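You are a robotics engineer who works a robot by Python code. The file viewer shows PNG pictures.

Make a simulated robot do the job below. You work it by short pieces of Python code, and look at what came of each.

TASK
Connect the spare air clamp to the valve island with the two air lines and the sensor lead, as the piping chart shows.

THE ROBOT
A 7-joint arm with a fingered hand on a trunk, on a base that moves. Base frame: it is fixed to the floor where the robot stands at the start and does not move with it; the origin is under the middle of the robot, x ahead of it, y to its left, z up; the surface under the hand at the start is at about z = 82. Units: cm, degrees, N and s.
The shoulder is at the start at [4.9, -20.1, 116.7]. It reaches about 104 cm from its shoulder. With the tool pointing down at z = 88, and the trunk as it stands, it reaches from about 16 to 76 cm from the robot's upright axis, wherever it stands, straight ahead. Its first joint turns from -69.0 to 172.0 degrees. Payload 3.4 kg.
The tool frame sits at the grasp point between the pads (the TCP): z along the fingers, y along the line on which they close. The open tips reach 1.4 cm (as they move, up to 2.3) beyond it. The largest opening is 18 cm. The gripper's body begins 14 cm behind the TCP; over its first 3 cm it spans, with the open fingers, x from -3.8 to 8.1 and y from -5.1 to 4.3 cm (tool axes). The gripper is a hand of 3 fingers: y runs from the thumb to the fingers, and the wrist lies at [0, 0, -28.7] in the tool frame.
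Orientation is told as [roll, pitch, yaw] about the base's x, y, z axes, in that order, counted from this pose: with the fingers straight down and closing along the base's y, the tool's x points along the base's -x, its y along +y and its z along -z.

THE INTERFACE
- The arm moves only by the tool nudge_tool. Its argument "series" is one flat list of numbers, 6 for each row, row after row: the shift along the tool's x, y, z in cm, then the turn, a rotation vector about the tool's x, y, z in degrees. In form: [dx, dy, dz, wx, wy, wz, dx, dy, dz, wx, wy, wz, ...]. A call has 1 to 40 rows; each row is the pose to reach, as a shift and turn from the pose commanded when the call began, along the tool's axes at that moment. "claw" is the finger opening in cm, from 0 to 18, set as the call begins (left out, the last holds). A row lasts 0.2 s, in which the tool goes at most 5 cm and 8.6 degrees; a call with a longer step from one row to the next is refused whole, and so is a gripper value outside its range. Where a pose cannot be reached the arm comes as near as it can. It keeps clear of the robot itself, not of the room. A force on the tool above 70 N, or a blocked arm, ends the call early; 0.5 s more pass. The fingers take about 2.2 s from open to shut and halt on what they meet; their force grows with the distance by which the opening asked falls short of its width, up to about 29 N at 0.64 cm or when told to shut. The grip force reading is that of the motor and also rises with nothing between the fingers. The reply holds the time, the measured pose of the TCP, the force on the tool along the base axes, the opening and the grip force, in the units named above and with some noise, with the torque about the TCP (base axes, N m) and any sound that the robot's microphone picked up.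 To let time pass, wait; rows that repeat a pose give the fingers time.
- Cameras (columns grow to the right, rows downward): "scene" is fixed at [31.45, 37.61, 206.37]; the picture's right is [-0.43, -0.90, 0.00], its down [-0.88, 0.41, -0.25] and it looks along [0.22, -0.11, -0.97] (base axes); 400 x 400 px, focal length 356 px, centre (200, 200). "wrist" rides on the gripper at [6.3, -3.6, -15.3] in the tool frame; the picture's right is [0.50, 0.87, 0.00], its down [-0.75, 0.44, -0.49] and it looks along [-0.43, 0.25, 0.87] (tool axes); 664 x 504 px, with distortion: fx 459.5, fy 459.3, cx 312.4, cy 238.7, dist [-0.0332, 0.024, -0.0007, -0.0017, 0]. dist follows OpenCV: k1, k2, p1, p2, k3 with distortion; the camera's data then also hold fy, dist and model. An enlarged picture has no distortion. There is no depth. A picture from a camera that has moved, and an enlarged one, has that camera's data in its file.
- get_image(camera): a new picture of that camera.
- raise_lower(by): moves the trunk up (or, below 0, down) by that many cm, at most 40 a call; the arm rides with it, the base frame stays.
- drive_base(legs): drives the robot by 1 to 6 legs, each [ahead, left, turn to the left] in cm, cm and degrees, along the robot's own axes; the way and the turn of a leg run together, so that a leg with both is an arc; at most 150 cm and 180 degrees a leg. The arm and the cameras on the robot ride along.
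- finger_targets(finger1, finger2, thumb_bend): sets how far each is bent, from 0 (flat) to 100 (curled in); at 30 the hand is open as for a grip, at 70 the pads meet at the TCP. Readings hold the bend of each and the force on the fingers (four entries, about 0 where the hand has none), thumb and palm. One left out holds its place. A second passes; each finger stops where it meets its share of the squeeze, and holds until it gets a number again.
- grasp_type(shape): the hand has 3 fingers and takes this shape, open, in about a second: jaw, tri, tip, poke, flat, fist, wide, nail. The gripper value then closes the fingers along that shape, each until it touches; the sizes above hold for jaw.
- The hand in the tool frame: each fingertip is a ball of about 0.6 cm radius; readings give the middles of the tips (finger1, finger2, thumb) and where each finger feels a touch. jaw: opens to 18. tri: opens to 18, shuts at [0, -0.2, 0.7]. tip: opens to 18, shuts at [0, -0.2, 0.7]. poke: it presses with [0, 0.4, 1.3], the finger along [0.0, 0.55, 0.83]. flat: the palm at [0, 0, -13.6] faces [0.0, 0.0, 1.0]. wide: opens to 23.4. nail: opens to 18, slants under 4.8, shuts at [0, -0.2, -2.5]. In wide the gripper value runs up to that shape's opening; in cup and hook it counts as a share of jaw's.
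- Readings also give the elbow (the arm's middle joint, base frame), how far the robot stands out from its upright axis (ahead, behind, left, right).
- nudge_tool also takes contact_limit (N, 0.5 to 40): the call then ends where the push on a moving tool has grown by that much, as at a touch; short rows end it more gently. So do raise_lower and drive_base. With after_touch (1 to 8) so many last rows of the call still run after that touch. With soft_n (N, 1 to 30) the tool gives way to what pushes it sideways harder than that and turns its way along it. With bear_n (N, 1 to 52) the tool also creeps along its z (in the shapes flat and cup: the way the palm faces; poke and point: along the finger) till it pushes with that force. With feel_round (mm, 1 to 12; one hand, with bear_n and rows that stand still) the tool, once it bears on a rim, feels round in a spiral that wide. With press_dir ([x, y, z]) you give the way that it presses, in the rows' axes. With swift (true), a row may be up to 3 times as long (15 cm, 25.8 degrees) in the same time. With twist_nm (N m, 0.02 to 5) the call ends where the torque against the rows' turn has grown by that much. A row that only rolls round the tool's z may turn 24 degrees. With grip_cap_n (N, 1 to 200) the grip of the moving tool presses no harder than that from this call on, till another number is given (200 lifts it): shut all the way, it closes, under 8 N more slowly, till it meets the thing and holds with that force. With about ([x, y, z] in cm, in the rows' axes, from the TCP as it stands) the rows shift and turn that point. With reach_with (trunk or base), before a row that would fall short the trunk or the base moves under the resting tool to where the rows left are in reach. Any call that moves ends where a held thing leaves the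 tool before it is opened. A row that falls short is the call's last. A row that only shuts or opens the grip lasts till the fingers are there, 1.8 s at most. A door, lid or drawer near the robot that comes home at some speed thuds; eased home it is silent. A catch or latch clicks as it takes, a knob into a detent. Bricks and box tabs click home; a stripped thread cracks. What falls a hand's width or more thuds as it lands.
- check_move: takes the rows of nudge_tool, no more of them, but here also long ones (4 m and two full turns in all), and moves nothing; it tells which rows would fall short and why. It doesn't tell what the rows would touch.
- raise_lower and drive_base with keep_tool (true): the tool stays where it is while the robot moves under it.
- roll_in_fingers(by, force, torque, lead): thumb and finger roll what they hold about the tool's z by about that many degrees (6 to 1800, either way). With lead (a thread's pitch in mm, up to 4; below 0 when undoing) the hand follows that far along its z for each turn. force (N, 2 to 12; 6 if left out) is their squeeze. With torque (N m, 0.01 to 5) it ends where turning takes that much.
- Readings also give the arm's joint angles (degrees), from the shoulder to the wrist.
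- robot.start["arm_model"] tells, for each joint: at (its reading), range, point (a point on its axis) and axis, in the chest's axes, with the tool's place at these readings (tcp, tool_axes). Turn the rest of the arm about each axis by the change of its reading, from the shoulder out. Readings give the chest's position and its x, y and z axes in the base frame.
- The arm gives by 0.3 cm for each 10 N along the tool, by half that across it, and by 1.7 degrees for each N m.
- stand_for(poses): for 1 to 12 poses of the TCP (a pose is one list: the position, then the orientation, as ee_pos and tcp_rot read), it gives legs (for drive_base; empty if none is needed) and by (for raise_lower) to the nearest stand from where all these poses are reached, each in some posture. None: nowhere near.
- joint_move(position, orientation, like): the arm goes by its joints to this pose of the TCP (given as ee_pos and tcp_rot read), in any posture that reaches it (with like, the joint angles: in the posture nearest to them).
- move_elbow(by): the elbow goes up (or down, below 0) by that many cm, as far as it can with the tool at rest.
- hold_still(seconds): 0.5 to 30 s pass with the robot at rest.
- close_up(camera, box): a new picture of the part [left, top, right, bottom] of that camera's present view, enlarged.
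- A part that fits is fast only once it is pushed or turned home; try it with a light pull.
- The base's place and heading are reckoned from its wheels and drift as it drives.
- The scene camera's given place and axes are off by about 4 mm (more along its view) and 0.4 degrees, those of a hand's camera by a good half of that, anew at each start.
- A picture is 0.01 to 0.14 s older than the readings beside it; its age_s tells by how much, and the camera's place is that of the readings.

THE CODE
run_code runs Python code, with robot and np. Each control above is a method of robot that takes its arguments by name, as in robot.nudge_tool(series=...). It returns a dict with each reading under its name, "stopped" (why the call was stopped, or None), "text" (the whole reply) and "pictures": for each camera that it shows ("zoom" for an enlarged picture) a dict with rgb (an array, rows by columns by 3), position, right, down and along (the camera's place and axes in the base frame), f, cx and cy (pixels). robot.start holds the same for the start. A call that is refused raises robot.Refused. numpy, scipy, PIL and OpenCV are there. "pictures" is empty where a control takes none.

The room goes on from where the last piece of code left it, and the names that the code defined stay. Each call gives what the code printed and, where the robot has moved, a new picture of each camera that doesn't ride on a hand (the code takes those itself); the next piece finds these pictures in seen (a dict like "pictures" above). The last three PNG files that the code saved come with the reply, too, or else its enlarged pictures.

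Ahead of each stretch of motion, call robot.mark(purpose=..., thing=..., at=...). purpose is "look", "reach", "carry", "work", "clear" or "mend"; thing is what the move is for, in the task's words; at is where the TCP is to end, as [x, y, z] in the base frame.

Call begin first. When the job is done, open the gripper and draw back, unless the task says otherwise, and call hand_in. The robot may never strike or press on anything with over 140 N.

Request:
begin()

```text
The code runs in /workdir/runs/start0.
time_s: 0.0
ee_pos: [41.74, 15.26, 123.96]
tcp_rot: [0.1, 0.1, 0.1]
ft_force: [0.3, 0.0, 0.8]
ft_torque: [0.01, -0.03, 0.03]
opening: 17.98
gripper_force: 0.1
shape: jaw
bend: [30.0, 30.0, 30.0]
finger forces: [0.1, 0.0, 0.1, 0.1, 0.0, 0.0]
fingertips: [[8.36, 4.8, 0.68], [-8.31, 4.78, 0.65], [-0.02, -9.64, 0.64]]
joint angles: [123.8, 0.2, -62.8, 87.5, 120.1, -115.1, 11.1]
elbow: [38.09, -17.06, 136.37]
trunk travel left (down, up): [-27.5, 26.7]
robot x, y, heading: [0.01, -0.0, 0.1]
stands out: [50.9, 25.6, 23.8, 27.2]
chest position: [3.28, -0.12, 116.79]
chest axes: [[0.9951, 0.0001, -0.0991], [0.0, 1.0, 0.0014], [0.0991, -0.0014, 0.9951]]
at 0 s; pictures: scene
```

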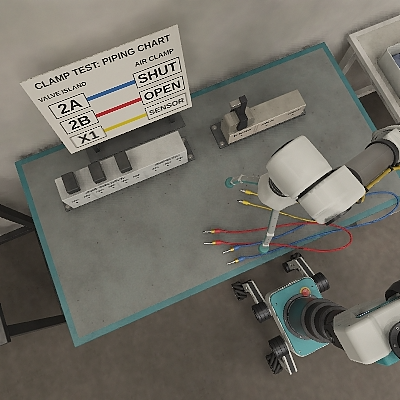

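```python
from PIL import Image
print(robot.start.keys())
print(robot.start['text'])
print(robot.start['arm_model'])
p=robot.start['pictures']
for k,v in p.items(): print(k,{a:(b if a!='rgb' else b.shape) for a,b in v.items()})
def save(pic,name):
    Image.fromarray(np.asarray(pic['rgb']).astype(np.uint8)).save(name)
r=robot.close_up(camera='scene',box=[10,10,210,210]); z1=r['pictures']['zoom']; save(z1,'a.png'); print({a:(b if a!='rgb' else b.shape) for a,b in z1.items()})
r=robot.close_up(camera='scene',box=[190,140,400,300]); z2=r['pictures']['zoom']; save(z2,'b.png')
r=robot.get_image(camera='wrist'); w0=r['pictures']['wrist']; save(w0,'c.png'); print({a:(b if a!='rgb' else b.shape) for a,b in w0.items()})
```

```text
dict_keys(['stopped', 'text', 'time_s', 'ee_pos', 'tcp_rot', 'ft_force', 'ft_torque', 'opening', 'gripper_force', 'shape', 'bend', 'finger forces', 'fingertips', 'joint angles', 'elbow', 'trunk travel left (down, up)', 'robot x, y, heading', 'stands out', 'chest position', 'chest axes', 'pictures', 'arm_model'])
time_s: 0.0
ee_pos: [41.74, 15.26, 123.96]
tcp_rot: [0.1, 0.1, 0.1]
ft_force: [0.3, 0.0, 0.8]
ft_torque: [0.01, -0.03, 0.03]
opening: 17.98
gripper_force: 0.1
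shape: jaw
bend: [30.0, 30.0, 30.0]
finger forces: [0.1, 0.0, 0.1, 0.1, 0.0, 0.0]
fingertips: [[8.36, 4.8, 0.68], [-8.31, 4.78, 0.65], [-0.02, -9.64, 0.64]]
joint angles: [123.8, 0.2, -62.8, 87.5, 120.1, -115.1, 11.1]
elbow: [38.09, -17.06, 136.37]
trunk travel left (down, up): [-27.5, 26.7]
robot x, y, heading: [0.01, -0.0, 0.1]
stands out: [50.9, 25.6, 23.8, 27.2]
chest position: [3.28, -0.12, 116.79]
chest axes: [[0.9951, 0.0001, -0.0991], [0.0, 1.0, 0.0014], [0.0991, -0.0014, 0.9951]]
{'at': [123.78, 0.16, -62.82, 87.53, 120.07, -115.11, 11.15], 'range': [[-66.0, 170.0], [-23.0, 147.0], [-147.0, 147.0], [2.0, 144.0], [-164.0, 164.0], [-115.0, 115.0], [-172.0, 172.0]], 'point': [[1.6, -12.45, 0.05], [1.6, -19.94, 0.06], [11.18, -19.96, 6.51], [32.7, -17.16, 22.78], [32.93, -7.18, 29.09], [34.17, 15.58, 39.48], [34.73, 15.57, 34.01]], 'axis': [[-0.0001, -1.0, 0.0014], [0.5588, -0.0012, -0.8293], [0.8293, -0.0021, 0.5588], [-0.4982, -0.4557, 0.7377], [-0.2171, 0.8892, 0.4027], [0.9761, 0.1932, 0.0994], [0.1017, -0.0019, -0.9948]], 'slides': [False, False, False, False, False, False, False], 'tcp': [37.09, 15.52, 10.91], 'tool_axes': [[-0.9948, 0.0001, -0.1017], [0.0003, 1.0, -0.0018], [0.1017, -0.0019, -0.9948]]}
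scene {'position': array([ 31.45,  37.61, 206.37]), 'right': array([-0.4268, -0.9043,  0.    ]), 'down': array([-0.8761,  0.4135, -0.248 ]), 'along': array([ 0.2243, -0.1059, -0.9687]), 'f': 356.2, 'cx': 200.0, 'cy': 200.0, 'age_s': 0.079, 'rgb': (400, 400, 3)}
wrist {'position': array([ 35.49,  11.51, 139.2 ]), 'right': array([-0.4993,  0.8665,  0.0019]), 'down': array([0.7542, 0.4336, 0.4931]), 'along': array([ 0.4264,  0.2476, -0.8699]), 'f': 459.5, 'cx': 312.4, 'cy': 238.7, 'fy': 459.3, 'dist': array([-0.0332,  0.024 , -0.0007, -0.0017,  0.    ]), 'model': 'radial', 'age_s': 0.043, 'rgb': (504, 664, 3)}
{'position': array([ 31.45,  37.61, 206.37]), 'right': array([-0.4268, -0.9043,  0.    ]), 'down': array([-0.8761,  0.4135, -0.248 ]), 'along': array([ 0.2243, -0.1059, -0.9687]), 'f': 712.4, 'cx': 380.0, 'cy': 380.0, 'age_s': 0.079, 'rgb': (400, 400, 3)}
{'position': array([ 35.49,  11.51, 139.2 ]), 'right': array([-0.4993,  0.8665,  0.0019]), 'down': array([0.7542, 0.4336, 0.4931]), 'along': array([ 0.4264,  0.2476, -0.8699]), 'f': 459.5, 'cx': 312.4, 'cy': 238.7, 'fy': 459.3, 'dist': array([-0.0332,  0.024 , -0.0007, -0.0017,  0.    ]), 'model': 'radial', 'age_s': 0.043, 'rgb': (504, 664, 3)}
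at 0 s; pictures: a.png, b.png, c.png
```

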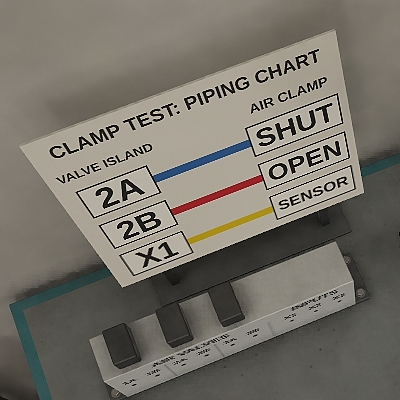

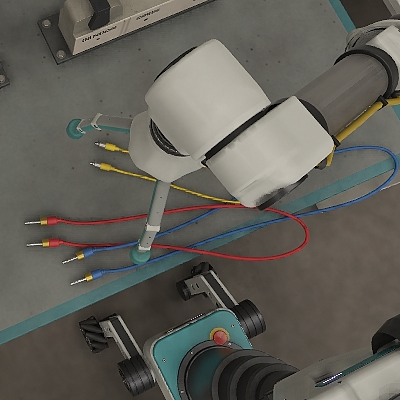

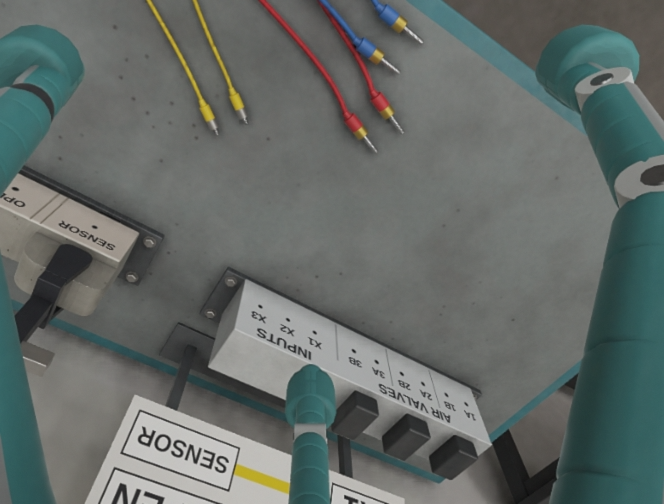

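```python
def zoom(cam,box,name=None):
    r=robot.close_up(camera=cam,box=box); z=r['pictures']['zoom']
    if name: save(z,name)
    return z
zw1=zoom('wrist',[170,0,440,205],'a.png')
zw2=zoom('wrist',[190,255,510,497],'b.png')
zw3=zoom('wrist',[0,150,200,350],'c.png')
for z in (zw1,zw2,zw3): print({a:(b if a!='rgb' else b.shape) for a,b in z.items()})
```

```text
{'position': array([ 35.49,  11.51, 139.2 ]), 'right': array([-0.4993,  0.8665,  0.0019]), 'down': array([0.7542, 0.4336, 0.4931]), 'along': array([ 0.4264,  0.2476, -0.8699]), 'f': 1118.9, 'cx': 349.1, 'cy': 586.5, 'age_s': 0.043, 'rgb': (504, 664, 3)}
{'position': array([ 35.49,  11.51, 139.2 ]), 'right': array([-0.4993,  0.8665,  0.0019]), 'down': array([0.7542, 0.4336, 0.4931]), 'along': array([ 0.4264,  0.2476, -0.8699]), 'f': 942.0, 'cx': 252.6, 'cy': -33.2, 'age_s': 0.043, 'rgb': (504, 664, 3)}
{'position': array([ 35.49,  11.51, 139.2 ]), 'right': array([-0.4993,  0.8665,  0.0019]), 'down': array([0.7542, 0.4336, 0.4931]), 'along': array([ 0.4264,  0.2476, -0.8699]), 'f': 1148.2, 'cx': 865.8, 'cy': 223.1, 'age_s': 0.043, 'rgb': (504, 664, 3)}
at 0 s; pictures: a.png, b.png, c.png
```

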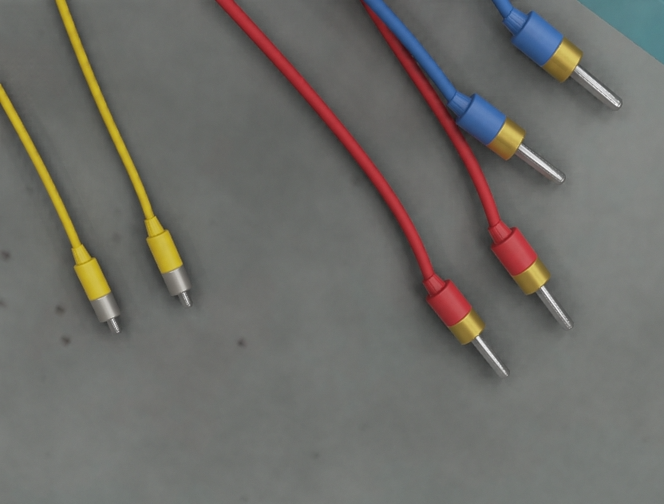

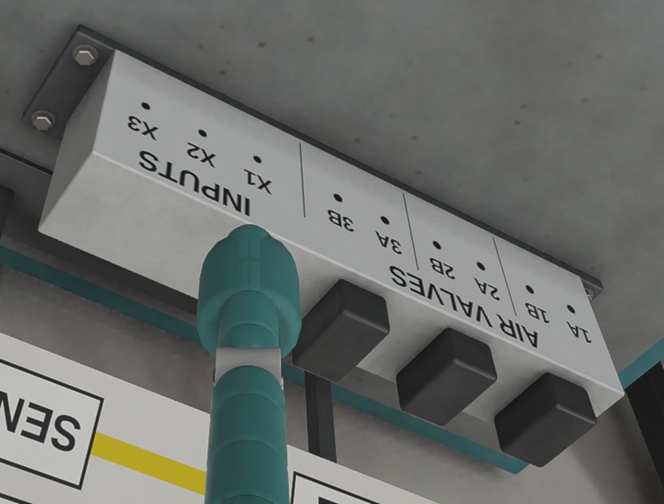

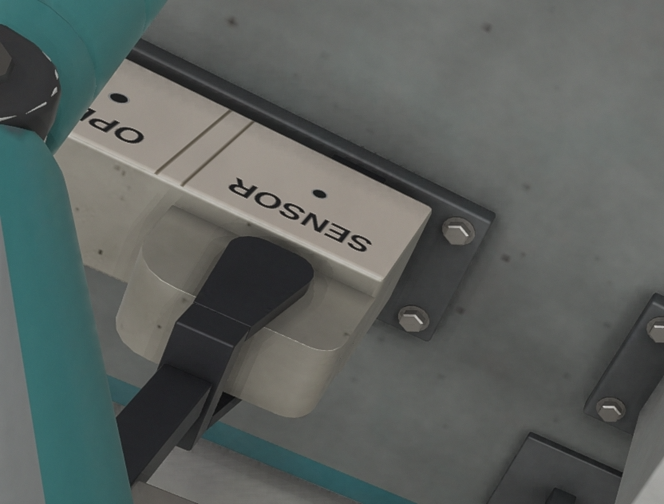

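```python
zs1=zoom('scene',[50,120,200,220],'a.png')
zs2=zoom('scene',[205,75,315,160],'b.png')
zs3=zoom('scene',[195,175,290,270],'c.png')
for z in (zs1,zs2,zs3): print({a:(b if a!='rgb' else b.shape) for a,b in z.items()})
```

```text
{'position': array([ 31.45,  37.61, 206.37]), 'right': array([-0.4268, -0.9043,  0.    ]), 'down': array([-0.8761,  0.4135, -0.248 ]), 'along': array([ 0.2243, -0.1059, -0.9687]), 'f': 949.9, 'cx': 400.0, 'cy': 280.0, 'age_s': 0.079, 'rgb': (400, 400, 3)}
{'position': array([ 31.45,  37.61, 206.37]), 'right': array([-0.4268, -0.9043,  0.    ]), 'down': array([-0.8761,  0.4135, -0.248 ]), 'along': array([ 0.2243, -0.1059, -0.9687]), 'f': 1295.3, 'cx': -18.2, 'cy': 500.0, 'age_s': 0.079, 'rgb': (400, 400, 3)}
{'position': array([ 31.45,  37.61, 206.37]), 'right': array([-0.4268, -0.9043,  0.    ]), 'down': array([-0.8761,  0.4135, -0.248 ]), 'along': array([ 0.2243, -0.1059, -0.9687]), 'f': 1499.8, 'cx': 21.1, 'cy': 105.3, 'age_s': 0.079, 'rgb': (400, 400, 3)}
at 0 s; pictures: a.png, b.png, c.png
```

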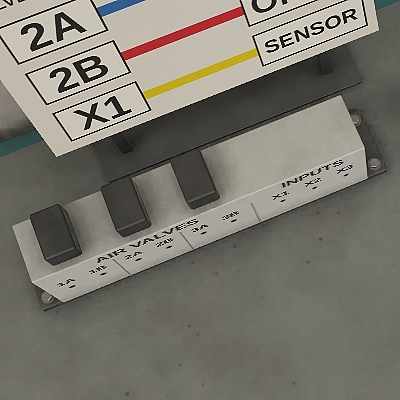

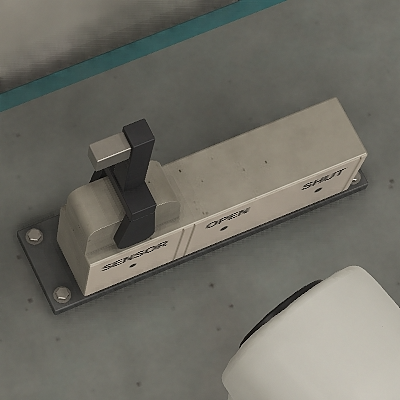

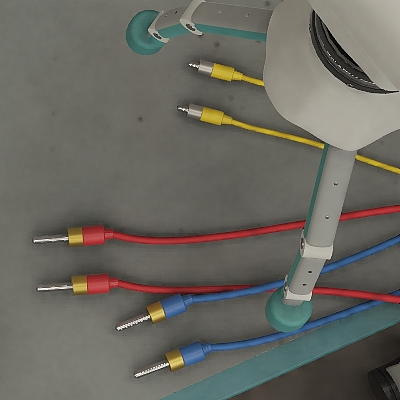

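```python
import cv2
from scipy.spatial.transform import Rotation as Rot
np.set_printoptions(precision=2,suppress=True,linewidth=160)
def ray(p,u,v):
    if 'dist' in p and p.get('dist') is not None:
        K=np.array([[p['f'],0,p['cx']],[0,p['fy'],p['cy']],[0,0,1]])
        x,y=cv2.undistortPoints(np.array([[[u,v]]],float),K,np.array(p['dist'],float))[0,0]
    else:
        x,y=(u-p['cx'])/p['f'],(v-p['cy'])/p['f']
    d=np.array(p['along'])+x*np.array(p['right'])+y*np.array(p['down'])
    return np.array(p['position'],float),d/np.linalg.norm(d)
def onz(p,u,v,z):
    o,d=ray(p,u,v); return o+d*(z-o[2])/d[2]
def tri(*obs):
    A=np.zeros((3,3));b=np.zeros(3);R=[]
    for p,u,v in obs:
        o,d=ray(p,u,v);M=np.eye(3)-np.outer(d,d);A+=M;b+=M@o;R.append((o,M))
    X=np.linalg.solve(A,b)
    return X,[round(float(np.linalg.norm(M@(X-o))),2) for o,M in R]
def proj(p,X):
    X=np.atleast_2d(X)-p['position']
    x=X@p['right'];y=X@p['down'];z=X@p['along']
    x=x/z;y=y/z
    if 'dist' in p:
        k1,k2,p1,p2,k3=p['dist'];r2=x*x+y*y;g=1+k1*r2+k2*r2*r2
        x,y=x*g+2*p1*x*y+p2*(r2+2*x*x),y*g+p1*(r2+2*y*y)+2*p2*x*y
    return np.c_[p['cx']+p['f']*x,p['cy']+p.get('fy',p['f'])*y]
names=['1A','1B','2A','2B','3A','3B','X1','X2','X3']
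W=[(571,309),(529,289),(481,266),(437,245),(385,220),(338,198),(257,159),(203,133),(145.5,106)]
S=[(72,286.5),(103,274),(138,259.5),(169,247),(203,233),(234,220.5),(283,200.5),(315,187.5),(346.5,175)]
for n,w,s in zip(names,W,S): print(n,*tri((zw2,*w),(zs1,*s)))
print('SENSOR',*tri((zw3,320,194),(zs2,133,265.5)))
print('OPEN',*tri((zw3,119,98),(zs2,224,228)))
print('island top front right',*tri((zw2,93,152),(zs1,364,151)))
print('island bottom front right',*tri((zw2,115,50),(zs1,367,177)))
print('island top back right',*tri((zw2,39,230),(zs1,343,96)))
print('island top front left',*tri((zw2,624,394),(zs1,32,283)))
print('bolt',*tri((zw2,85,54),(zs1,375,163)))
print('clamp bolt',*tri((zw3,458,231),(zs2,62,295)))
print('clamp bolt',*tri((zw3,413,319),(zs2,34,236)))
print('clamp top front left',*tri((zw3,381,282),(zs2,88,265)))
print('clamp bot front left',*tri((zw3,431,208),(zs2,84,295)))
for n,w,s in [('y1',(117,332),(189,64)),('y2',(188,305),(177,108)),('r1',(505,376),(33,240)),('r2',(571,328),(37,289)),('b1',(563,181),(117,329)),('b2',(620,106),(135,376))]:
    print(n,*tri((zw1,*w),(zs3,*s)))
```

```text
1A [75.61 63.36 87.83] [0.53, 0.53]
1B [75.55 59.19 87.69] [0.5, 0.5]
2A [75.44 54.43 87.65] [0.52, 0.52]
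2B [75.29 50.18 87.65] [0.53, 0.53]
3A [75.29 45.48 87.4 ] [0.51, 0.51]
3B [75.1  41.16 87.52] [0.52, 0.52]
X1 [75.04 34.26 87.21] [0.51, 0.51]
X2 [74.9  29.73 87.19] [0.53, 0.53]
X3 [74.85 25.18 87.01] [0.48, 0.48]
SENSOR [74.9   0.5  85.47] [0.36, 0.36]
OPEN [ 75.05 -10.2   84.59] [0.24, 0.24]
island top front right [74.69 22.36 93.46] [0.23, 0.23]
island bottom front right [75.2  22.23 81.89] [0.54, 0.54]
island top back right [82.47 21.88 93.73] [0.47, 0.47]
island top front left [75.78 66.2  94.22] [0.44, 0.44]
bolt [76.55 20.4  82.01] [0.57, 0.57]
clamp bolt [76.59  7.33 81.06] [0.41, 0.41]
clamp bolt [83.85  7.09 81.09] [0.42, 0.42]
clamp top front left [75.37  5.62 89.54] [0.28, 0.28]
clamp bot front left [75.31  5.51 81.92] [0.42, 0.42]
y1 [57.28  9.38 80.65] [0.5, 0.5]
y2 [54.11 12.07 80.73] [0.52, 0.52]
r1 [48.66 28.25 82.71] [0.55, 0.55]
r2 [44.77 29.68 83.12] [0.55, 0.55]
b1 [39.05 25.13 83.54] [0.5, 0.5]
b2 [35.04 25.46 83.87] [0.5, 0.5]
at 0 s; pictures: none, as the robot has not moved
```

```python
def big(z,name,s=2):
    im=Image.fromarray(np.asarray(z['rgb']).astype(np.uint8)); im.resize((im.width*s,im.height*s),Image.LANCZOS).save(name)
za=zoom('scene',[215,150,305,260]); big(za,'a.png')
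zb=zoom('scene',[290,160,400,270]); big(zb,'b.png')
zc=zoom('wrist',[464,0,664,250],'c.png')
```

```text
at 0 s; pictures: a.png, b.png, c.png
```

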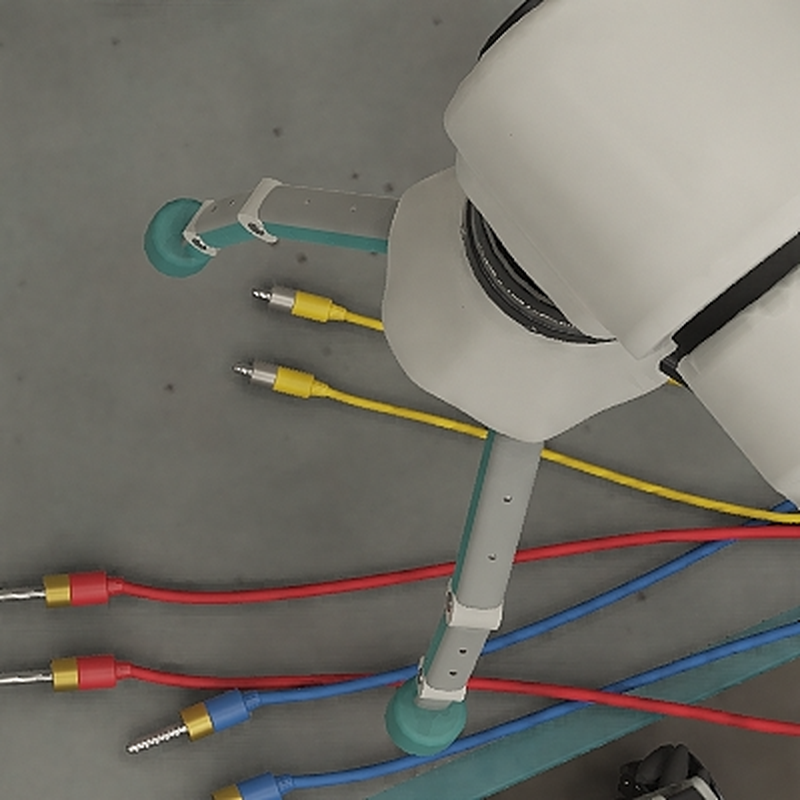

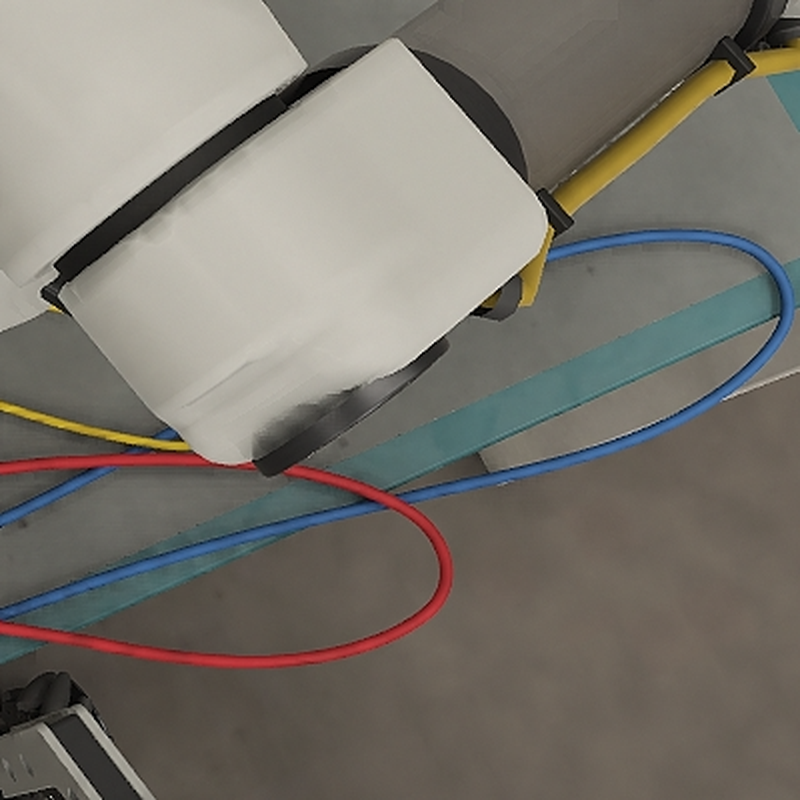

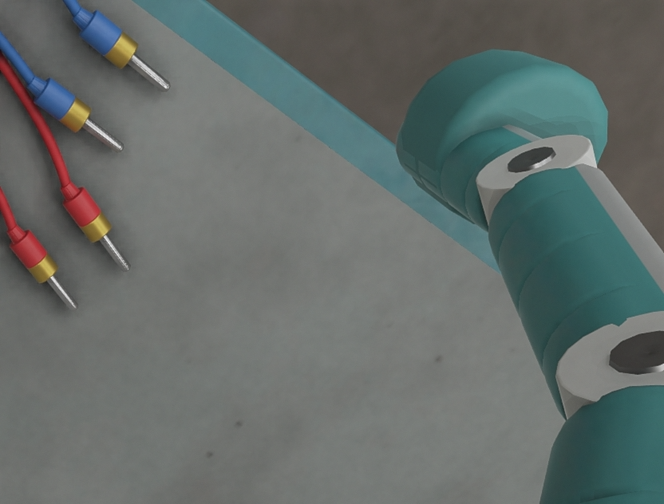

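```python
def toolR(rpy):
    return Rot.from_euler('xyz',rpy,degrees=True).as_matrix()@np.diag([-1,1,-1.])
st=robot.start
R0=toolR(st['tcp_rot']);P0=np.array(st['ee_pos'])
tips=np.array(st['fingertips'])@R0.T+P0
print(tips, proj(w0,tips))
def mark(z,pts,name,s=1,col=(255,0,255),r=3):
    im=np.asarray(z['rgb']).astype(np.uint8).copy()
    if s!=1: im=cv2.resize(im,None,fx=s,fy=s,interpolation=cv2.INTER_CUBIC)
    for u,v in proj(z,pts):
        if abs(u)<5000 and abs(v)<5000: cv2.circle(im,(int(round((u+.5)*s-.5)),int(round((v+.5)*s-.5))),r,col,1)
    Image.fromarray(im).save(name)
za=zoom('wrist',[0,0,200,200]); mark(za,tips,'a.png')
zb=zoom('wrist',[230,350,400,504]); mark(zb,tips,'b.png')
zc=zoom('scene',[215,160,275,220]); mark(zc,tips,'c.png',2)
```

```text
[[ 33.37  20.05 123.3 ]
 [ 50.04  20.06 123.3 ]
 [ 41.78   5.62 123.3 ]] [[566.49  65.4 ]
 [314.59 380.05]
 [ 61.45  67.4 ]]
at 0 s; pictures: a.png, b.png, c.png
```

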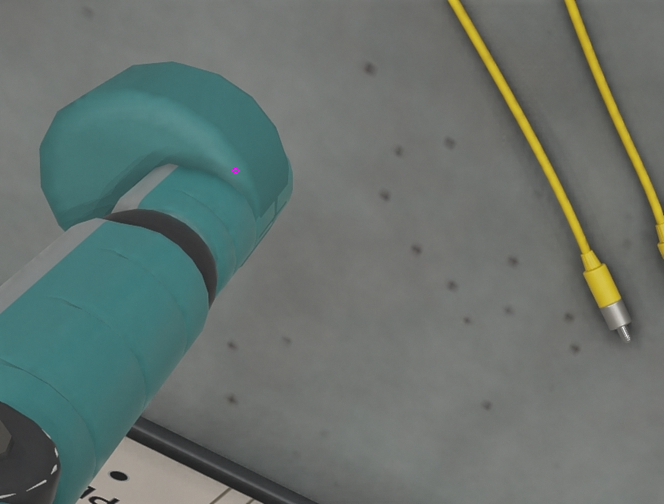

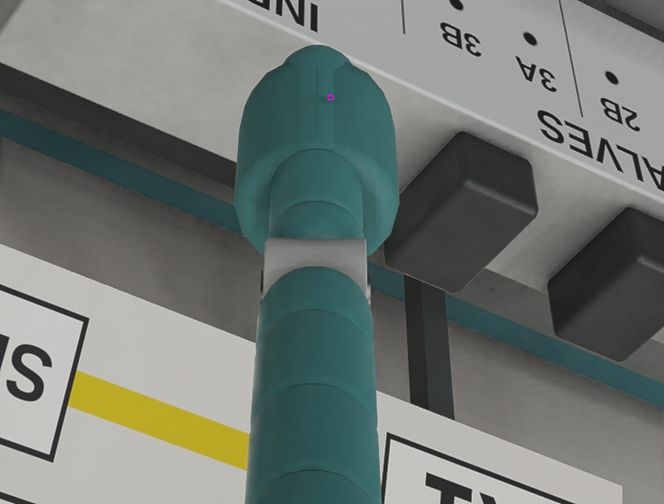

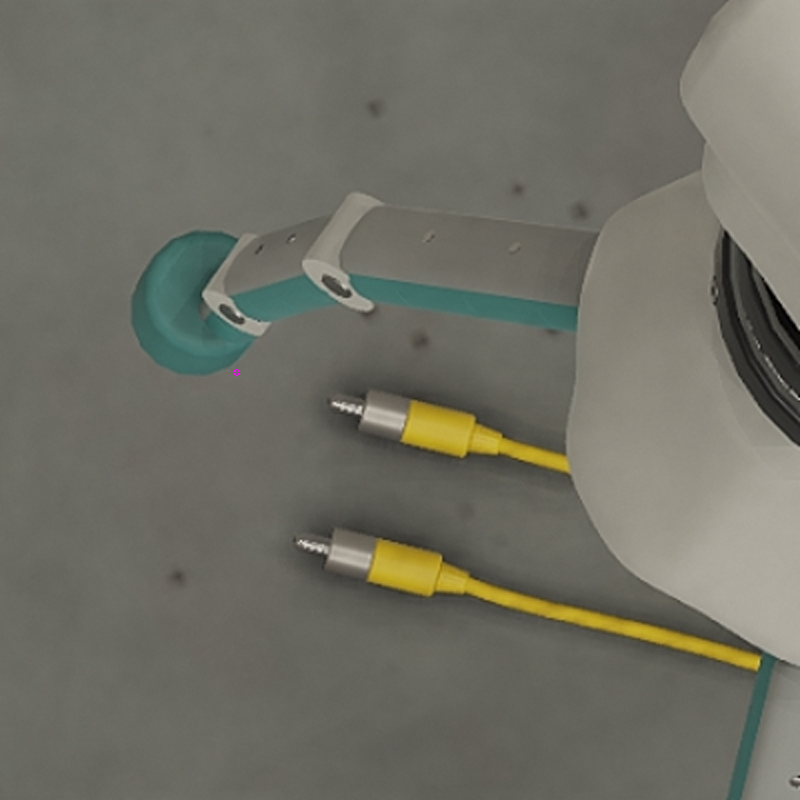

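```python
# finger1 joints in tool frame from wrist picture
def tool_ray(p,u,v,R,P):
    o,d=ray(p,u,v); return R.T@(o-P),R.T@d
zc=zoom('wrist',[464,0,664,250])
n1=np.array([0.5,-0.866,0]); e1=np.array([0.866,0.5,0])
for nm,uv in [('distal',(531,159)),('mid',(650,352))]:
    o,d=tool_ray(zc,*uv,R0,P0); t=(0.75-o@n1)/(d@n1); X=o+t*d; print(nm,X@e1,X[2])
# plugs
pl={'y1':((117,332),(109,318),(82,260)),'y2':((188,305),(181,292),(156,232)),'r1':((505,376),(474,338),(438,289)),'r2':((571,328),(540,288),(504,235)),'b1':((563,181),(517,149),(465,106)),'b2':((620,106),(572,70),(523,24))}
PL={}
for k,(t,f,b) in pl.items():
    z=82.6 if k[0]=='y' else 82.8
    T,F,B=[onz(zw1,*q,z) for q in (t,f,b)]
    a=T-B; PL[k]=((F+B)/2,np.degrees(np.arctan2(a[1],a[0])))
    print(k,T,F,B,'pin',np.linalg.norm(T-F).round(2),'body',np.linalg.norm(F-B).round(2),'head',PL[k][1].round(1))
poses=[[*PL[k][0],0,-28,PL[k][1]] for k in PL]+[[73,y,z,0,-28,0] for y,z in [(54.4,87.5),(50,87.5),(34,87.5),(0.5,85.5),(-10,85.5),(-21,85.5)]]
poses=[[float(x) for x in p] for p in poses]
try:
    r=robot.stand_for(poses=poses); print(r['text'])
except Exception as e: print(e)
# table corners
sc=robot.start['pictures']['scene']
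for uv in [(78,346),(15,160),(325,42),(390,195)]: print(onz(sc,*uv,82))
print('blue loop',onz(zb,*[395,150],82) if False else onz(sc,399,200,82),'red loop',onz(sc,351,240,82))
print('SHUT',onz(zs2,319,190,85.3),'OPEN',onz(zs2,224,228,85.3),'SENSOR',onz(zs2,133,265.5,85.3))
```

```text
distal 8.898325812098147 -3.1118555375686494
mid 7.376106561891651 -7.780183741163962
y1 [56.14  9.74 82.6 ] [55.67  9.08 82.6 ] [53.66  6.72 82.6 ] pin 0.8 body 3.11 head 50.5
y2 [53.05 12.29 82.6 ] [52.63 11.7  82.6 ] [50.58  9.34 82.6 ] pin 0.73 body 3.13 head 50.0
r1 [48.09 28.32 82.8 ] [47.19 25.8  82.8 ] [45.98 22.85 82.8 ] pin 2.67 body 3.19 head 69.0
r2 [44.27 29.82 82.8 ] [43.38 27.27 82.8 ] [42.11 24.25 82.8 ] pin 2.7 body 3.28 head 68.8
b1 [38.59 25.29 82.8 ] [38.49 22.56 82.8 ] [38.14 19.39 82.8 ] pin 2.74 body 3.18 head 85.6
b2 [34.53 25.66 82.8 ] [34.4  22.82 82.8 ] [33.96 19.8  82.8 ] pin 2.84 body 3.05 head 84.4
legs: [[7.5, 37.5, 0.0]]
by: 0.0
[32.77 80.99 82.  ]
[103.41  79.56  82.  ]
[ 98.53 -50.26  82.  ]
[ 32.6  -38.94  82.  ]
blue loop [ 29.63 -40.85  82.  ] red loop [ 24.58 -17.65  82.  ]
SHUT [ 74.44 -21.01  85.3 ] OPEN [ 74.83 -10.18  85.3 ] SENSOR [75.1   0.09 85.3 ]
at 0 s; pictures: scene, 017_zoom.png
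```

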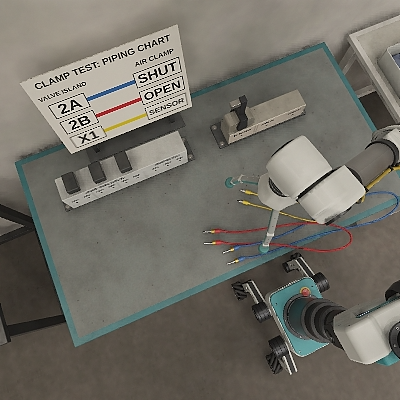

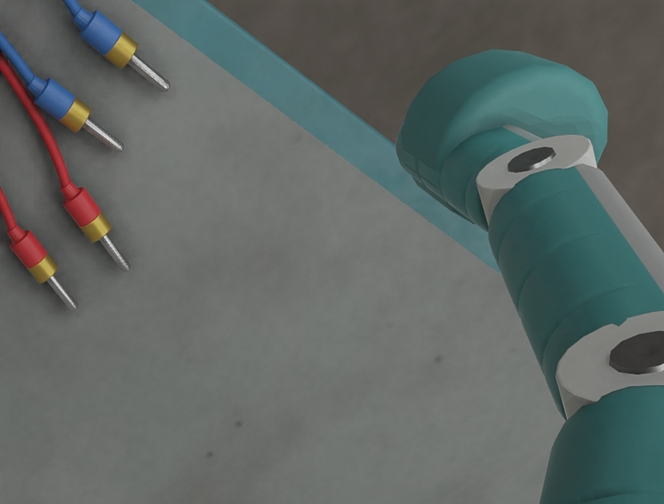

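```python
AM=robot.start['arm_model']
from scipy.optimize import least_squares
q_at=np.array(AM['at']);RNG=np.array(AM['range']);PT=np.array(AM['point']);AX=np.array(AM['axis']);AX/=np.linalg.norm(AX,axis=1)[:,None]
T_tcp=np.array(AM['tcp']);T_R=np.array(AM['tool_axes']).T
def fk(q,cp,cR,full=False):
    R=np.eye(3);t=np.zeros(3);pts=[]
    for i in range(7):
        pts.append(R@PT[i]+t)
        Ri=Rot.from_rotvec(AX[i]*np.radians(q[i]-q_at[i])).as_matrix()
        t=t+R@(PT[i]-Ri@PT[i]);R=R@Ri
    P=cp+cR@(R@T_tcp+t);Rt=cR@R@T_R
    if full: return P,Rt,np.array(pts)@cR.T+cp
    return P,Rt
cp0=np.array(st['chest position']);cR0=np.array(st['chest axes']).T
print(fk(q_at,cp0,cR0,True))
def ik(P,R,cp,cR,q0,wm=0.02):
    mid=RNG.mean(1);half=(RNG[:,1]-RNG[:,0])/2
    def f(q):
        p,r=fk(q,cp,cR)
        return np.r_[p-P,np.degrees(Rot.from_matrix(r@R.T).as_rotvec())*0.5,wm*5*((q-mid)/half)**3]
    s=least_squares(f,np.clip(q0,RNG[:,0]+.1,RNG[:,1]-.1),bounds=(RNG[:,0],RNG[:,1]),max_nfev=60)
    return s.x,np.linalg.norm(s.fun[:6])
labels=list(PL)+['2A','2B','X1','SENS','OPEN','SHUT']
for p in poses: p[4]=-25
for bx,by in [(0,20),(0,28),(0,35),(4,28)]:
    print('base',bx,by)
    cp=cp0+[bx,by,0]
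    for l,p in zip(labels,poses):
        q,e=ik(np.array(p[:3]),toolR(p[3:]),cp,cR0,np.array([70,20,-50,80,80,-70,20.]))
        el=fk(q,cp,cR0,True)[2][3]
        print('  ',l,q.round(0),'err',round(e,2),'margin',np.minimum(q-RNG[:,0],RNG[:,1]-q).min().round(0),'elbow',el.round(0))
```

```text
(array([ 41.27,  15.39, 123.99]), array([[-1.,  0.,  0.],
       [ 0.,  1., -0.],
       [-0., -0., -1.]]), array([[  4.88, -12.57, 116.66],
       [  4.88, -20.06, 116.66],
       [ 15.05, -20.09, 122.13],
       [ 38.08, -17.31, 136.19],
       [ 38.93,  -7.34, 142.46],
       [ 41.2 ,  15.41, 152.71],
       [ 41.21,  15.41, 147.21]]))
base 0 20
   y1 [ 70.  59. -77. 130.  66. -68. -69.] err 0.0 margin 14.0 elbow [ 26. -31. 108.]
   y2 [ 69.  58. -79. 136.  61. -70. -62.] err 0.0 margin 8.0 elbow [ 26. -31. 107.]
   r1 [ 74.  41. -84. 135.  62. -72. -66.] err 0.0 margin 9.0 elbow [ 34. -23. 105.]
   r2 [ 70.  39. -84. 140.  58. -76. -60.] err 0.0 margin 4.0 elbow [ 34. -22. 103.]
   b1 [  27.   21.  -36.  144.   56. -115. -100.] err 0.06 margin 0.0 elbow [ 21. -12.  84.]
   b2 [  28.   21.  -39.  144.   57. -115.  -96.] err 3.05 margin 0.0 elbow [ 21. -12.  84.]
   2A [ 92. -23. -98.  50.  66. -71. -12.] err 4.16 margin 0.0 elbow [ 39.  18. 114.]
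   2B [ 93. -23. -98.  47.  68. -74. -15.] err 1.47 margin 0.0 elbow [ 39.  18. 115.]
   X1 [ 91.   2. -93.  78.  61. -81. -11.] err 0.0 margin 25.0 elbow [ 43.   2. 113.]
   SENS [ 84.  44. -86. 102.  59. -75. -29.] err 0.0 margin 40.0 elbow [ 34. -25. 111.]
   OPEN [ 81.  54. -81. 101.  62. -72. -40.] err 0.0 margin 43.0 elbow [ 29. -29. 111.]
   SHUT [ 74.  60. -71.  94.  66. -70. -56.] err 0.0 margin 45.0 elbow [ 26. -32. 110.]
base 0 28
   y1 [ 65.  68. -70. 129.  72. -65. -81.] err 0.0 margin 15.0 elbow [ 20. -27. 109.]
   y2 [ 63.  68. -71. 135.  68. -66. -74.] err 0.0 margin 9.0 elbow [ 20. -27. 109.]
   r1 [ 72.  53. -81. 138.  67. -69. -75.] err 0.0 margin 6.0 elbow [ 28. -21. 107.]
   r2 [ 54.  49. -65. 144.  61. -82. -73.] err 0.0 margin 0.0 elbow [ 26. -19. 100.]
   b1 [  23.   28.  -22.  144.   66. -115. -108.] err 1.23 margin 0.0 elbow [18. -9. 85.]
   b2 [  22.   29.  -23.  144.   69. -115. -106.] err 4.35 margin 0.0 elbow [ 17. -10.  85.]
   2A [ 92. -20. -95.  49.  66. -77. -16.] err 0.0 margin 3.0 elbow [ 40.  24. 114.]
   2B [ 92. -11. -95.  62.  65. -78. -13.] err 0.0 margin 12.0 elbow [ 42.  18. 114.]
   X1 [ 90.  14. -91.  89.  60. -81. -12.] err 0.0 margin 34.0 elbow [ 43.   2. 113.]
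   SENS [ 81.  52. -81. 101.  61. -73. -38.] err 0.0 margin 42.0 elbow [ 31. -20. 110.]
   OPEN [ 78.  59. -76.  96.  65. -70. -51.] err 0.0 margin 45.0 elbow [ 27. -23. 111.]
   SHUT [ 73.  62. -67.  86.  70. -68. -67.] err 0.0 margin 47.0 elbow [ 24. -25. 110.]
base 0 35
   y1 [ 60.  75. -64. 125.  79. -63. -92.] err 0.0 margin 19.0 elbow [ 16. -21. 111.]
   y2 [ 57.  76. -63. 132.  75. -63. -85.] err 0.0 margin 12.0 elbow [ 15. -22. 110.]
   r1 [ 67.  64. -75. 139.  72. -67. -85.] err 0.0 margin 5.0 elbow [ 23. -18. 108.]
   r2 [  20.   26.  -19.  144.   55. -115. -100.] err 0.21 margin 0.0 elbow [17. -1. 84.]
   b1 [  16.   34.   -8.  144.   73. -115. -117.] err 1.0 margin 0.0 elbow [14. -6. 86.]
   b2 [  14.   35.   -7.  144.   77. -115. -116.] err 4.08 margin 0.0 elbow [13. -7. 86.]
   2A [ 93.  -6. -95.  68.  65. -78. -11.] err 0.0 margin 17.0 elbow [ 43.  22. 114.]
   2B [ 93.   1. -96.  77.  64. -78. -10.] err 0.0 margin 24.0 elbow [ 43.  18. 115.]
   X1 [ 91.  23. -93.  95.  61. -79. -14.] err 0.0 margin 36.0 elbow [ 41.   3. 114.]
   SENS [ 79.  57. -78.  99.  64. -71. -46.] err 0.0 margin 44.0 elbow [ 28. -16. 111.]
   OPEN [ 73.  61. -68.  90.  68. -70. -61.] err 0.0 margin 45.0 elbow [ 25. -17. 110.]
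   SHUT [ 71.  62. -62.  75.  73. -69. -79.] err 0.0 margin 46.0 elbow [ 24. -18. 110.]
base 4 28
   y1 [ 60.  73. -67. 136.  70. -65. -78.] err 0.0 margin 8.0 elbow [ 21. -28. 109.]
   y2 [ 59.  72. -69. 142.  65. -66. -71.] err 0.0 margin 2.0 elbow [ 21. -28. 109.]
   r1 [  29.   32.  -36.  144.   55. -105.  -87.] err 0.01 margin 0.0 elbow [ 25. -11.  87.]
   r2 [  25.   22.  -34.  144.   50. -115.  -90.] err 2.39 margin 0.0 elbow [23. -5. 83.]
   b1 [  22.   29.  -22.  144.   70. -115. -108.] err 4.1 margin 0.0 elbow [ 21. -10.  85.]
   b2 [  21.   30.  -23.  144.   72. -115. -106.] err 7.17 margin 0.0 elbow [ 21. -10.  85.]
   2A [ 93. -15. -96.  64.  65. -80.  -7.] err 0.0 margin 8.0 elbow [ 45.  21. 115.]
   2B [ 94.  -7. -97.  74.  65. -80.  -5.] err 0.0 margin 16.0 elbow [ 47.  16. 115.]
   X1 [ 92.  16. -95.  98.  61. -82.  -5.] err 0.0 margin 33.0 elbow [ 47.   0. 114.]
   SENS [ 80.  56. -82. 110.  60. -74. -33.] err 0.0 margin 34.0 elbow [ 32. -22. 111.]
   OPEN [ 74.  64. -73. 105.  64. -71. -47.] err 0.0 margin 39.0 elbow [ 27. -25. 110.]
   SHUT [ 66.  68. -62.  95.  69. -69. -64.] err 0.0 margin 46.0 elbow [ 25. -27. 110.]
at 0 s; pictures: none, as the robot has not moved
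```

```python
for bx,by,bz in [(0,36,12),(0,36,18),(-4,40,12),(-6,42,6),(0,42,15)]:
    print('base',bx,by,bz)
    cp=cp0+[bx,by,bz]
    for l,p in zip(labels,poses):
        q,e=ik(np.array(p[:3]),toolR(p[3:]),cp,cR0,np.array([70,40,-70,100,70,-70,-40.]))
        el=fk(q,cp,cR0,True)[2][3]
        print('  ',l,q.round(0),'err',round(e,2),'margin',np.minimum(q-RNG[:,0],RNG[:,1]-q).min().round(0),'elbow',el.round(0))
```

```text
base 0 36 12
   y1 [ 44.  70. -63. 117.  69. -54. -96.] err 0.0 margin 27.0 elbow [ 16. -19. 117.]
   y2 [ 41.  71. -62. 124.  62. -53. -89.] err 0.0 margin 20.0 elbow [ 15. -20. 117.]
   r1 [ 48.  61. -73. 130.  58. -61. -92.] err 0.0 margin 14.0 elbow [ 20. -16. 113.]
   r2 [ 45.  62. -74. 136.  51. -61. -86.] err 0.0 margin 8.0 elbow [ 19. -16. 113.]
   b1 [  43.   71.  -71.  138.   65.  -58. -112.] err 0.0 margin 6.0 elbow [ 15. -19. 117.]
   b2 [  38.   74.  -72.  144.   58.  -56. -107.] err 0.0 margin 0.0 elbow [ 13. -20. 118.]
   2A [ 78.  -7. -94.  63.  50. -74. -13.] err 0.0 margin 16.0 elbow [ 41.  24. 117.]
   2B [ 78.   0. -93.  71.  49. -75. -12.] err 0.0 margin 23.0 elbow [ 42.  19. 117.]
   X1 [ 76.  22. -89.  90.  47. -75. -17.] err 0.0 margin 40.0 elbow [ 39.   4. 116.]
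   SENS [ 62.  53. -70.  91.  54. -63. -49.] err 0.0 margin 52.0 elbow [ 27. -13. 115.]
   OPEN [ 60.  57. -65.  83.  61. -59. -64.] err 0.0 margin 56.0 elbow [ 25. -15. 116.]
   SHUT [ 61.  57. -61.  66.  71. -58. -83.] err 0.0 margin 57.0 elbow [ 25. -15. 117.]
base 0 36 18
   y1 [ 40.  66. -64. 111.  64. -49. -98.] err 0.0 margin 33.0 elbow [ 16. -18. 121.]
   y2 [ 36.  67. -63. 118.  57. -49. -90.] err 0.0 margin 26.0 elbow [ 15. -18. 120.]
   r1 [ 42.  57. -73. 124.  52. -56. -94.] err 0.0 margin 20.0 elbow [ 19. -15. 116.]
   r2 [ 38.  58. -73. 129.  46. -57. -89.] err 0.0 margin 15.0 elbow [ 18. -15. 116.]
   b1 [  39.   67.  -74.  131.   60.  -53. -114.] err 0.0 margin 13.0 elbow [ 15. -18. 120.]
   b2 [  34.   70.  -75.  136.   51.  -51. -108.] err 0.0 margin 8.0 elbow [ 13. -19. 121.]
   2A [ 72. -10. -93.  55.  45. -70. -16.] err 0.0 margin 13.0 elbow [ 39.  26. 119.]
   2B [ 71.  -2. -91.  64.  43. -72. -15.] err 0.0 margin 21.0 elbow [ 40.  21. 118.]
   X1 [ 67.  20. -85.  84.  40. -73. -20.] err 0.0 margin 42.0 elbow [ 38.   6. 117.]
   SENS [ 54.  49. -66.  86.  49. -59. -51.] err 0.0 margin 56.0 elbow [ 27. -11. 118.]
   OPEN [ 54.  53. -62.  77.  58. -55. -66.] err 0.0 margin 60.0 elbow [ 25. -13. 119.]
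   SHUT [ 56.  52. -58.  59.  69. -53. -87.] err 0.0 margin 57.0 elbow [ 26. -13. 120.]
base -4 40 12
   y1 [  49.   68.  -63.  107.   76.  -55. -106.] err 0.0 margin 37.0 elbow [ 14. -15. 117.]
   y2 [ 45.  70. -62. 115.  71. -53. -98.] err 0.0 margin 29.0 elbow [ 12. -15. 118.]
   r1 [  51.   62.  -71.  124.   66.  -59. -101.] err 0.0 margin 20.0 elbow [ 16. -13. 115.]
   r2 [ 47.  64. -71. 130.  60. -59. -95.] err 0.0 margin 14.0 elbow [ 15. -13. 115.]
   b1 [  46.   72.  -69.  131.   75.  -58. -122.] err 0.0 margin 13.0 elbow [ 12. -16. 118.]
   b2 [  39.   76.  -67.  137.   69.  -55. -117.] err 0.0 margin 7.0 elbow [  9. -17. 119.]
   2A [ 78.  -5. -91.  58.  51. -71. -20.] err 0.0 margin 18.0 elbow [ 37.  27. 117.]
   2B [ 79.   2. -92.  66.  52. -71. -19.] err 0.0 margin 25.0 elbow [ 38.  22. 117.]
   X1 [ 74.  23. -85.  83.  49. -72. -25.] err 0.0 margin 43.0 elbow [ 35.   8. 116.]
   SENS [ 64.  49. -68.  78.  58. -61. -59.] err 0.0 margin 54.0 elbow [ 25.  -7. 115.]
   OPEN [ 64.  51. -64.  66.  66. -59. -76.] err 0.0 margin 56.0 elbow [ 24.  -8. 116.]
   SHUT [  70.   44.  -60.   37.   75.  -58. -103.] err 0.0 margin 35.0 elbow [ 28.  -5. 118.]
base -6 42 6
   y1 [  57.   70.  -63.  106.   83.  -60. -109.] err 0.0 margin 38.0 elbow [ 12. -13. 114.]
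   y2 [  54.   72.  -63.  114.   79.  -59. -102.] err 0.0 margin 30.0 elbow [ 11. -14. 114.]
   r1 [  60.   65.  -71.  124.   76.  -62. -103.] err 0.0 margin 20.0 elbow [ 15. -12. 112.]
   r2 [ 56.  67. -70. 131.  71. -62. -98.] err 0.0 margin 13.0 elbow [ 13. -12. 112.]
   b1 [  53.   75.  -66.  131.   85.  -63. -125.] err 0.0 margin 13.0 elbow [  9. -14. 115.]
   b2 [  45.   79.  -61.  138.   81.  -60. -120.] err 0.0 margin 6.0 elbow [  6. -15. 116.]
   2A [ 84.  -3. -91.  60.  58. -73. -22.] err 0.0 margin 20.0 elbow [ 36.  27. 115.]
   2B [ 84.   4. -90.  67.  57. -74. -22.] err 0.0 margin 27.0 elbow [ 37.  22. 115.]
   X1 [ 82.  25. -87.  83.  56. -73. -28.] err 0.0 margin 42.0 elbow [ 34.   9. 114.]
   SENS [ 72.  49. -71.  75.  64. -65. -63.] err 0.0 margin 50.0 elbow [ 25.  -5. 113.]
   OPEN [ 73.  50. -66.  61.  71. -63. -81.] err 0.0 margin 52.0 elbow [ 24.  -6. 113.]
   SHUT [  84.   39.  -76.   20.   90.  -59. -112.] err 0.56 margin 18.0 elbow [ 30.   0. 117.]
base 0 42 15
   y1 [  40.   72.  -60.  110.   75.  -49. -107.] err 0.0 margin 34.0 elbow [ 14. -14. 121.]
   y2 [ 36.  74. -59. 117.  68. -48. -99.] err 0.0 margin 27.0 elbow [ 13. -14. 121.]
   r1 [  42.   66.  -69.  127.   62.  -55. -101.] err 0.0 margin 17.0 elbow [ 17. -12. 118.]
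   r2 [ 38.  68. -69. 132.  55. -54. -96.] err 0.0 margin 12.0 elbow [ 15. -13. 118.]
   b1 [  37.   76.  -67.  132.   70.  -52. -124.] err 0.0 margin 12.0 elbow [ 12. -15. 122.]
   b2 [  30.   80.  -66.  138.   63.  -49. -118.] err 0.0 margin 6.0 elbow [ 10. -15. 123.]
   2A [ 74.   2. -91.  71.  46. -74. -14.] err 0.0 margin 25.0 elbow [ 41.  24. 117.]
   2B [ 73.   8. -90.  77.  45. -74. -14.] err 0.0 margin 31.0 elbow [ 41.  20. 117.]
   X1 [ 69.  28. -85.  91.  44. -73. -22.] err 0.0 margin 42.0 elbow [ 37.   6. 116.]
   SENS [ 57.  54. -65.  84.  56. -59. -58.] err 0.0 margin 56.0 elbow [ 25.  -7. 117.]
   OPEN [ 57.  56. -61.  72.  65. -56. -75.] err 0.0 margin 59.0 elbow [ 25.  -8. 118.]
   SHUT [  62.   51.  -56.   47.   75.  -56. -100.] err 0.0 margin 45.0 elbow [ 28.  -6. 119.]
at 0 s; pictures: none, as the robot has not moved
```

```python
S={}
def upd(r,show=True):
    S['r']=r;S['P']=np.array(r['ee_pos'],float);S['R']=toolR(r['tcp_rot'])
    if show:
        print('t',r['time_s'],'P',r['ee_pos'],'rot',r['tcp_rot'],'F',r['ft_force'],'T',r['ft_torque'],'open',r['opening'],'gf',r['gripper_force'],'stopped',r['stopped'])
        print('   tips',r['fingertips'],'bend',r['bend'],'ff',r['finger forces'],'q',r['joint angles'])
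    return r
robot.mark(purpose='reach',thing='sensor lead',at=[41.7,15.3,124.0])
r=upd(robot.raise_lower(by=16,keep_tool=True)); print(r['text'])
r=upd(robot.drive_base(legs=[[-1,36,0]],keep_tool=True)); print(r['text'])
w1=robot.get_image(camera='wrist')['pictures']['wrist']; save(w1,'a.png')
```

```text
t 2.9 P [41.73, 15.18, 123.73] rot [0.1, 0.2, 0.1] F [-0.2, -0.3, -0.2] T [-0.01, 0.02, -0.04] open 17.98 gf 0.0 stopped None
   tips [[8.36, 4.8, 0.68], [-8.31, 4.78, 0.65], [-0.02, -9.64, 0.64]] bend [30.0, 30.0, 30.0] ff [0.0, 0.0, 0.0, 0.0, 0.1, 0.0] q [106.2, 5.0, -74.4, 103.0, 109.5, -102.4, 12.3]
time_s: 2.9
ee_pos: [41.73, 15.18, 123.73]
tcp_rot: [0.1, 0.2, 0.1]
ft_force: [-0.2, -0.3, -0.2]
ft_torque: [-0.01, 0.02, -0.04]
opening: 17.98
gripper_force: 0.0
shape: jaw
bend: [30.0, 30.0, 30.0]
finger forces: [0.0, 0.0, 0.0, 0.0, 0.1, 0.0]
fingertips: [[8.36, 4.8, 0.68], [-8.31, 4.78, 0.65], [-0.02, -9.64, 0.64]]
joint angles: [106.2, 5.0, -74.4, 103.0, 109.5, -102.4, 12.3]
elbow: [39.15, -20.47, 143.92]
trunk travel left (down, up): [-43.5, 10.7]
robot x, y, heading: [0.01, -0.0, 0.1]
stands out: [50.9, 25.6, 23.8, 27.5]
chest position: [0.69, -0.13, 132.65]
chest axes: [[0.9999, 0.0, -0.0102], [0.0, 1.0, 0.0015], [0.0102, -0.0015, 0.9999]]
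t 10.8 P [41.48, 14.22, 123.8] rot [0.2, 0.1, -0.4] F [-0.1, -0.4, -0.4] T [0.01, 0.02, 0.04] open 17.98 gf 0.0 stopped None
   tips [[8.36, 4.8, 0.68], [-8.31, 4.78, 0.65], [-0.02, -9.64, 0.64]] bend [30.0, 30.0, 30.0] ff [0.0, 0.0, 0.0, 0.1, 0.0, 0.1] q [100.6, 54.9, -65.8, 126.4, 115.4, -111.9, -12.3]
time_s: 10.8
ee_pos: [41.48, 14.22, 123.8]
tcp_rot: [0.2, 0.1, -0.4]
ft_force: [-0.1, -0.4, -0.4]
ft_torque: [0.01, 0.02, 0.04]
opening: 17.98
gripper_force: 0.0
shape: jaw
bend: [30.0, 30.0, 30.0]
finger forces: [0.0, 0.0, 0.0, 0.1, 0.0, 0.1]
fingertips: [[8.36, 4.8, 0.68], [-8.31, 4.78, 0.65], [-0.02, -9.64, 0.64]]
joint angles: [100.6, 54.9, -65.8, 126.4, 115.4, -111.9, -12.3]
elbow: [24.95, -14.9, 138.18]
trunk travel left (down, up): [-43.3, 10.9]
robot x, y, heading: [-1.47, 35.22, -0.4]
stands out: [51.9, 25.5, 25.7, 58.2]
chest position: [-0.55, 34.72, 132.74]
chest axes: [[0.9999, -0.0052, -0.0095], [0.0052, 1.0, 0.0043], [0.0095, -0.0044, 0.9999]]
at 11 s; pictures: scene, a.png
```

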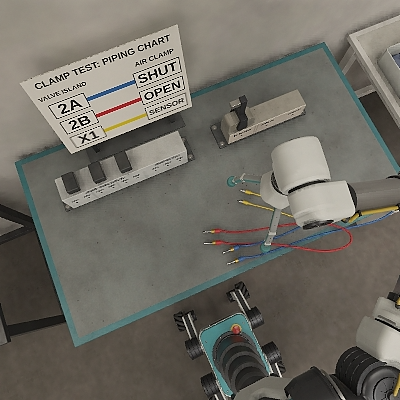

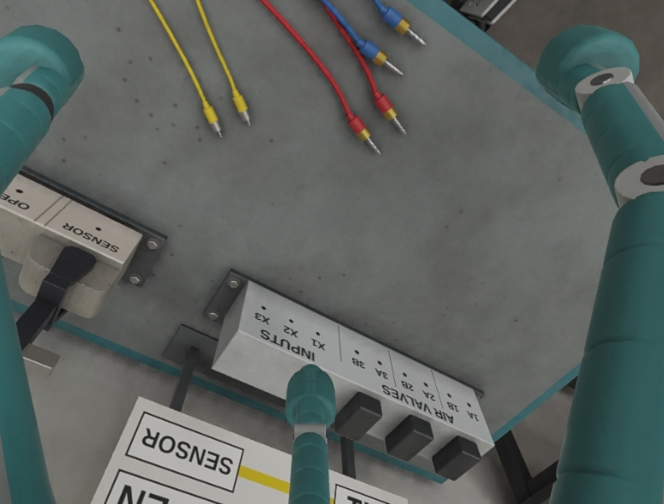

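```python
from scipy.interpolate import CubicSpline, PchipInterpolator
from scipy.spatial.transform import Slerp
def rows_for(wps,vmax=3.5,wmax=6.5,nmin=2,ease=True):
    """wps: list of (P,R) after the present pose; smooth path, eased at both ends"""
    P0,R0=S['P'],S['R']
    Ps=[P0]+[np.array(w[0],float) for w in wps];Rs=[R0]+[w[1] for w in wps]
    rv=[np.degrees(Rot.from_matrix(R0.T@R).as_rotvec()) for R in Rs]
    s=[0]
    for i in range(1,len(Ps)):
        s.append(s[-1]+max(np.linalg.norm(Ps[i]-Ps[i-1])/vmax,np.linalg.norm(rv[i]-rv[i-1])/wmax,1e-3))
    s=np.array(s);X=np.c_[np.array(Ps),np.array(rv)]
    f=PchipInterpolator(s,X) if len(s)>2 else (lambda t: X[0]+np.outer(t/s[-1],X[1]-X[0]))
    n=max(nmin,int(np.ceil(s[-1]))+(2 if ease else 0))
    while True:
        if ease:
            v=np.minimum(1,np.minimum(np.arange(1,n+1),np.arange(n,0,-1))/3+0.05); t=np.cumsum(v)/v.sum()*s[-1]
        else: t=np.arange(1,n+1)/n*s[-1]
        Y=f(np.minimum(t,s[-1]));Z=np.vstack([X[0],Y]);d=np.diff(Z,axis=0)
        if np.linalg.norm(d[:,:3],axis=1).max()<=min(4.8,vmax*1.3) and np.linalg.norm(d[:,3:],axis=1).max()<=8.3: break
        n+=1
    return np.c_[(Y[:,:3]-P0)@R0,Y[:,3:]]
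def go(wps,vmax=3.5,wmax=6.5,nmin=2,ease=True,hold=0,check=False,show=True,**kw):
    rows=rows_for(wps,vmax,wmax,nmin,ease)
    if hold: rows=np.vstack([rows]+[rows[-1:]]*hold)
    ser=[float(x) for x in rows.ravel()]
    if check: 
        r=robot.check_move(series=ser); print(len(rows),r['text']); return r
    return upd(robot.nudge_tool(series=ser,**kw),show)
def wrist(name=None):
    w=robot.get_image(camera='wrist')['pictures']['wrist']
    if name: save(w,name)
    return w
def zoom_at(X,half=40,name=None,w=None):
    w=w or wrist()
    u,v=proj(w,X)[0]; hx=half*664/504
    u=np.clip(u,hx,664-hx);v=np.clip(v,half,504-half)
    return zoom('wrist',[int(round(u-hx)),int(round(v-half)),int(round(u+hx)),int(round(v+half))],name)
# reference pictures from here, in the new frame
A_pl=zoom('wrist',[170,0,440,205]);A_is=zoom('wrist',[190,255,510,497]);A_cl=zoom('wrist',[0,150,200,350]);A_w=w1
TILT=25
Rg=toolR([0,-TILT,50]); G=np.array([54.5,7.0,83.5])
Pw=G-16*Rg[:,2]
go([(Pw,Rg)],check=True)
robot.mark(purpose='reach',thing='sensor lead plug',at=[float(x) for x in G])
go([(Pw,Rg)],claw=5.0)
w2=wrist('a.png')
```

```text
11 every row is in reach
fingertips at the last pose, as now bent (base frame): [[41.8, -0.6, 94.1], [51.4, 11.0, 101.1], [57.6, -4.0, 97.6]]
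t 14.3 P [50.12, 1.93, 98.31] rot [0.0, -25.0, 50.1] F [0.5, 1.3, 0.0] T [0.01, 0.05, -0.01] open 4.99 gf 0.1 stopped None
   tips [[2.77, 1.45, 0.73], [-2.65, 1.55, 0.69], [0.01, -3.28, 0.69]] bend [59.0, 59.0, 59.0] ff [0.0, 0.0, 0.0, 0.0, 0.1, 0.0] q [67.9, 81.7, -77.9, 123.1, 85.5, -58.7, -100.1]
at 14 s; pictures: scene, a.png
```

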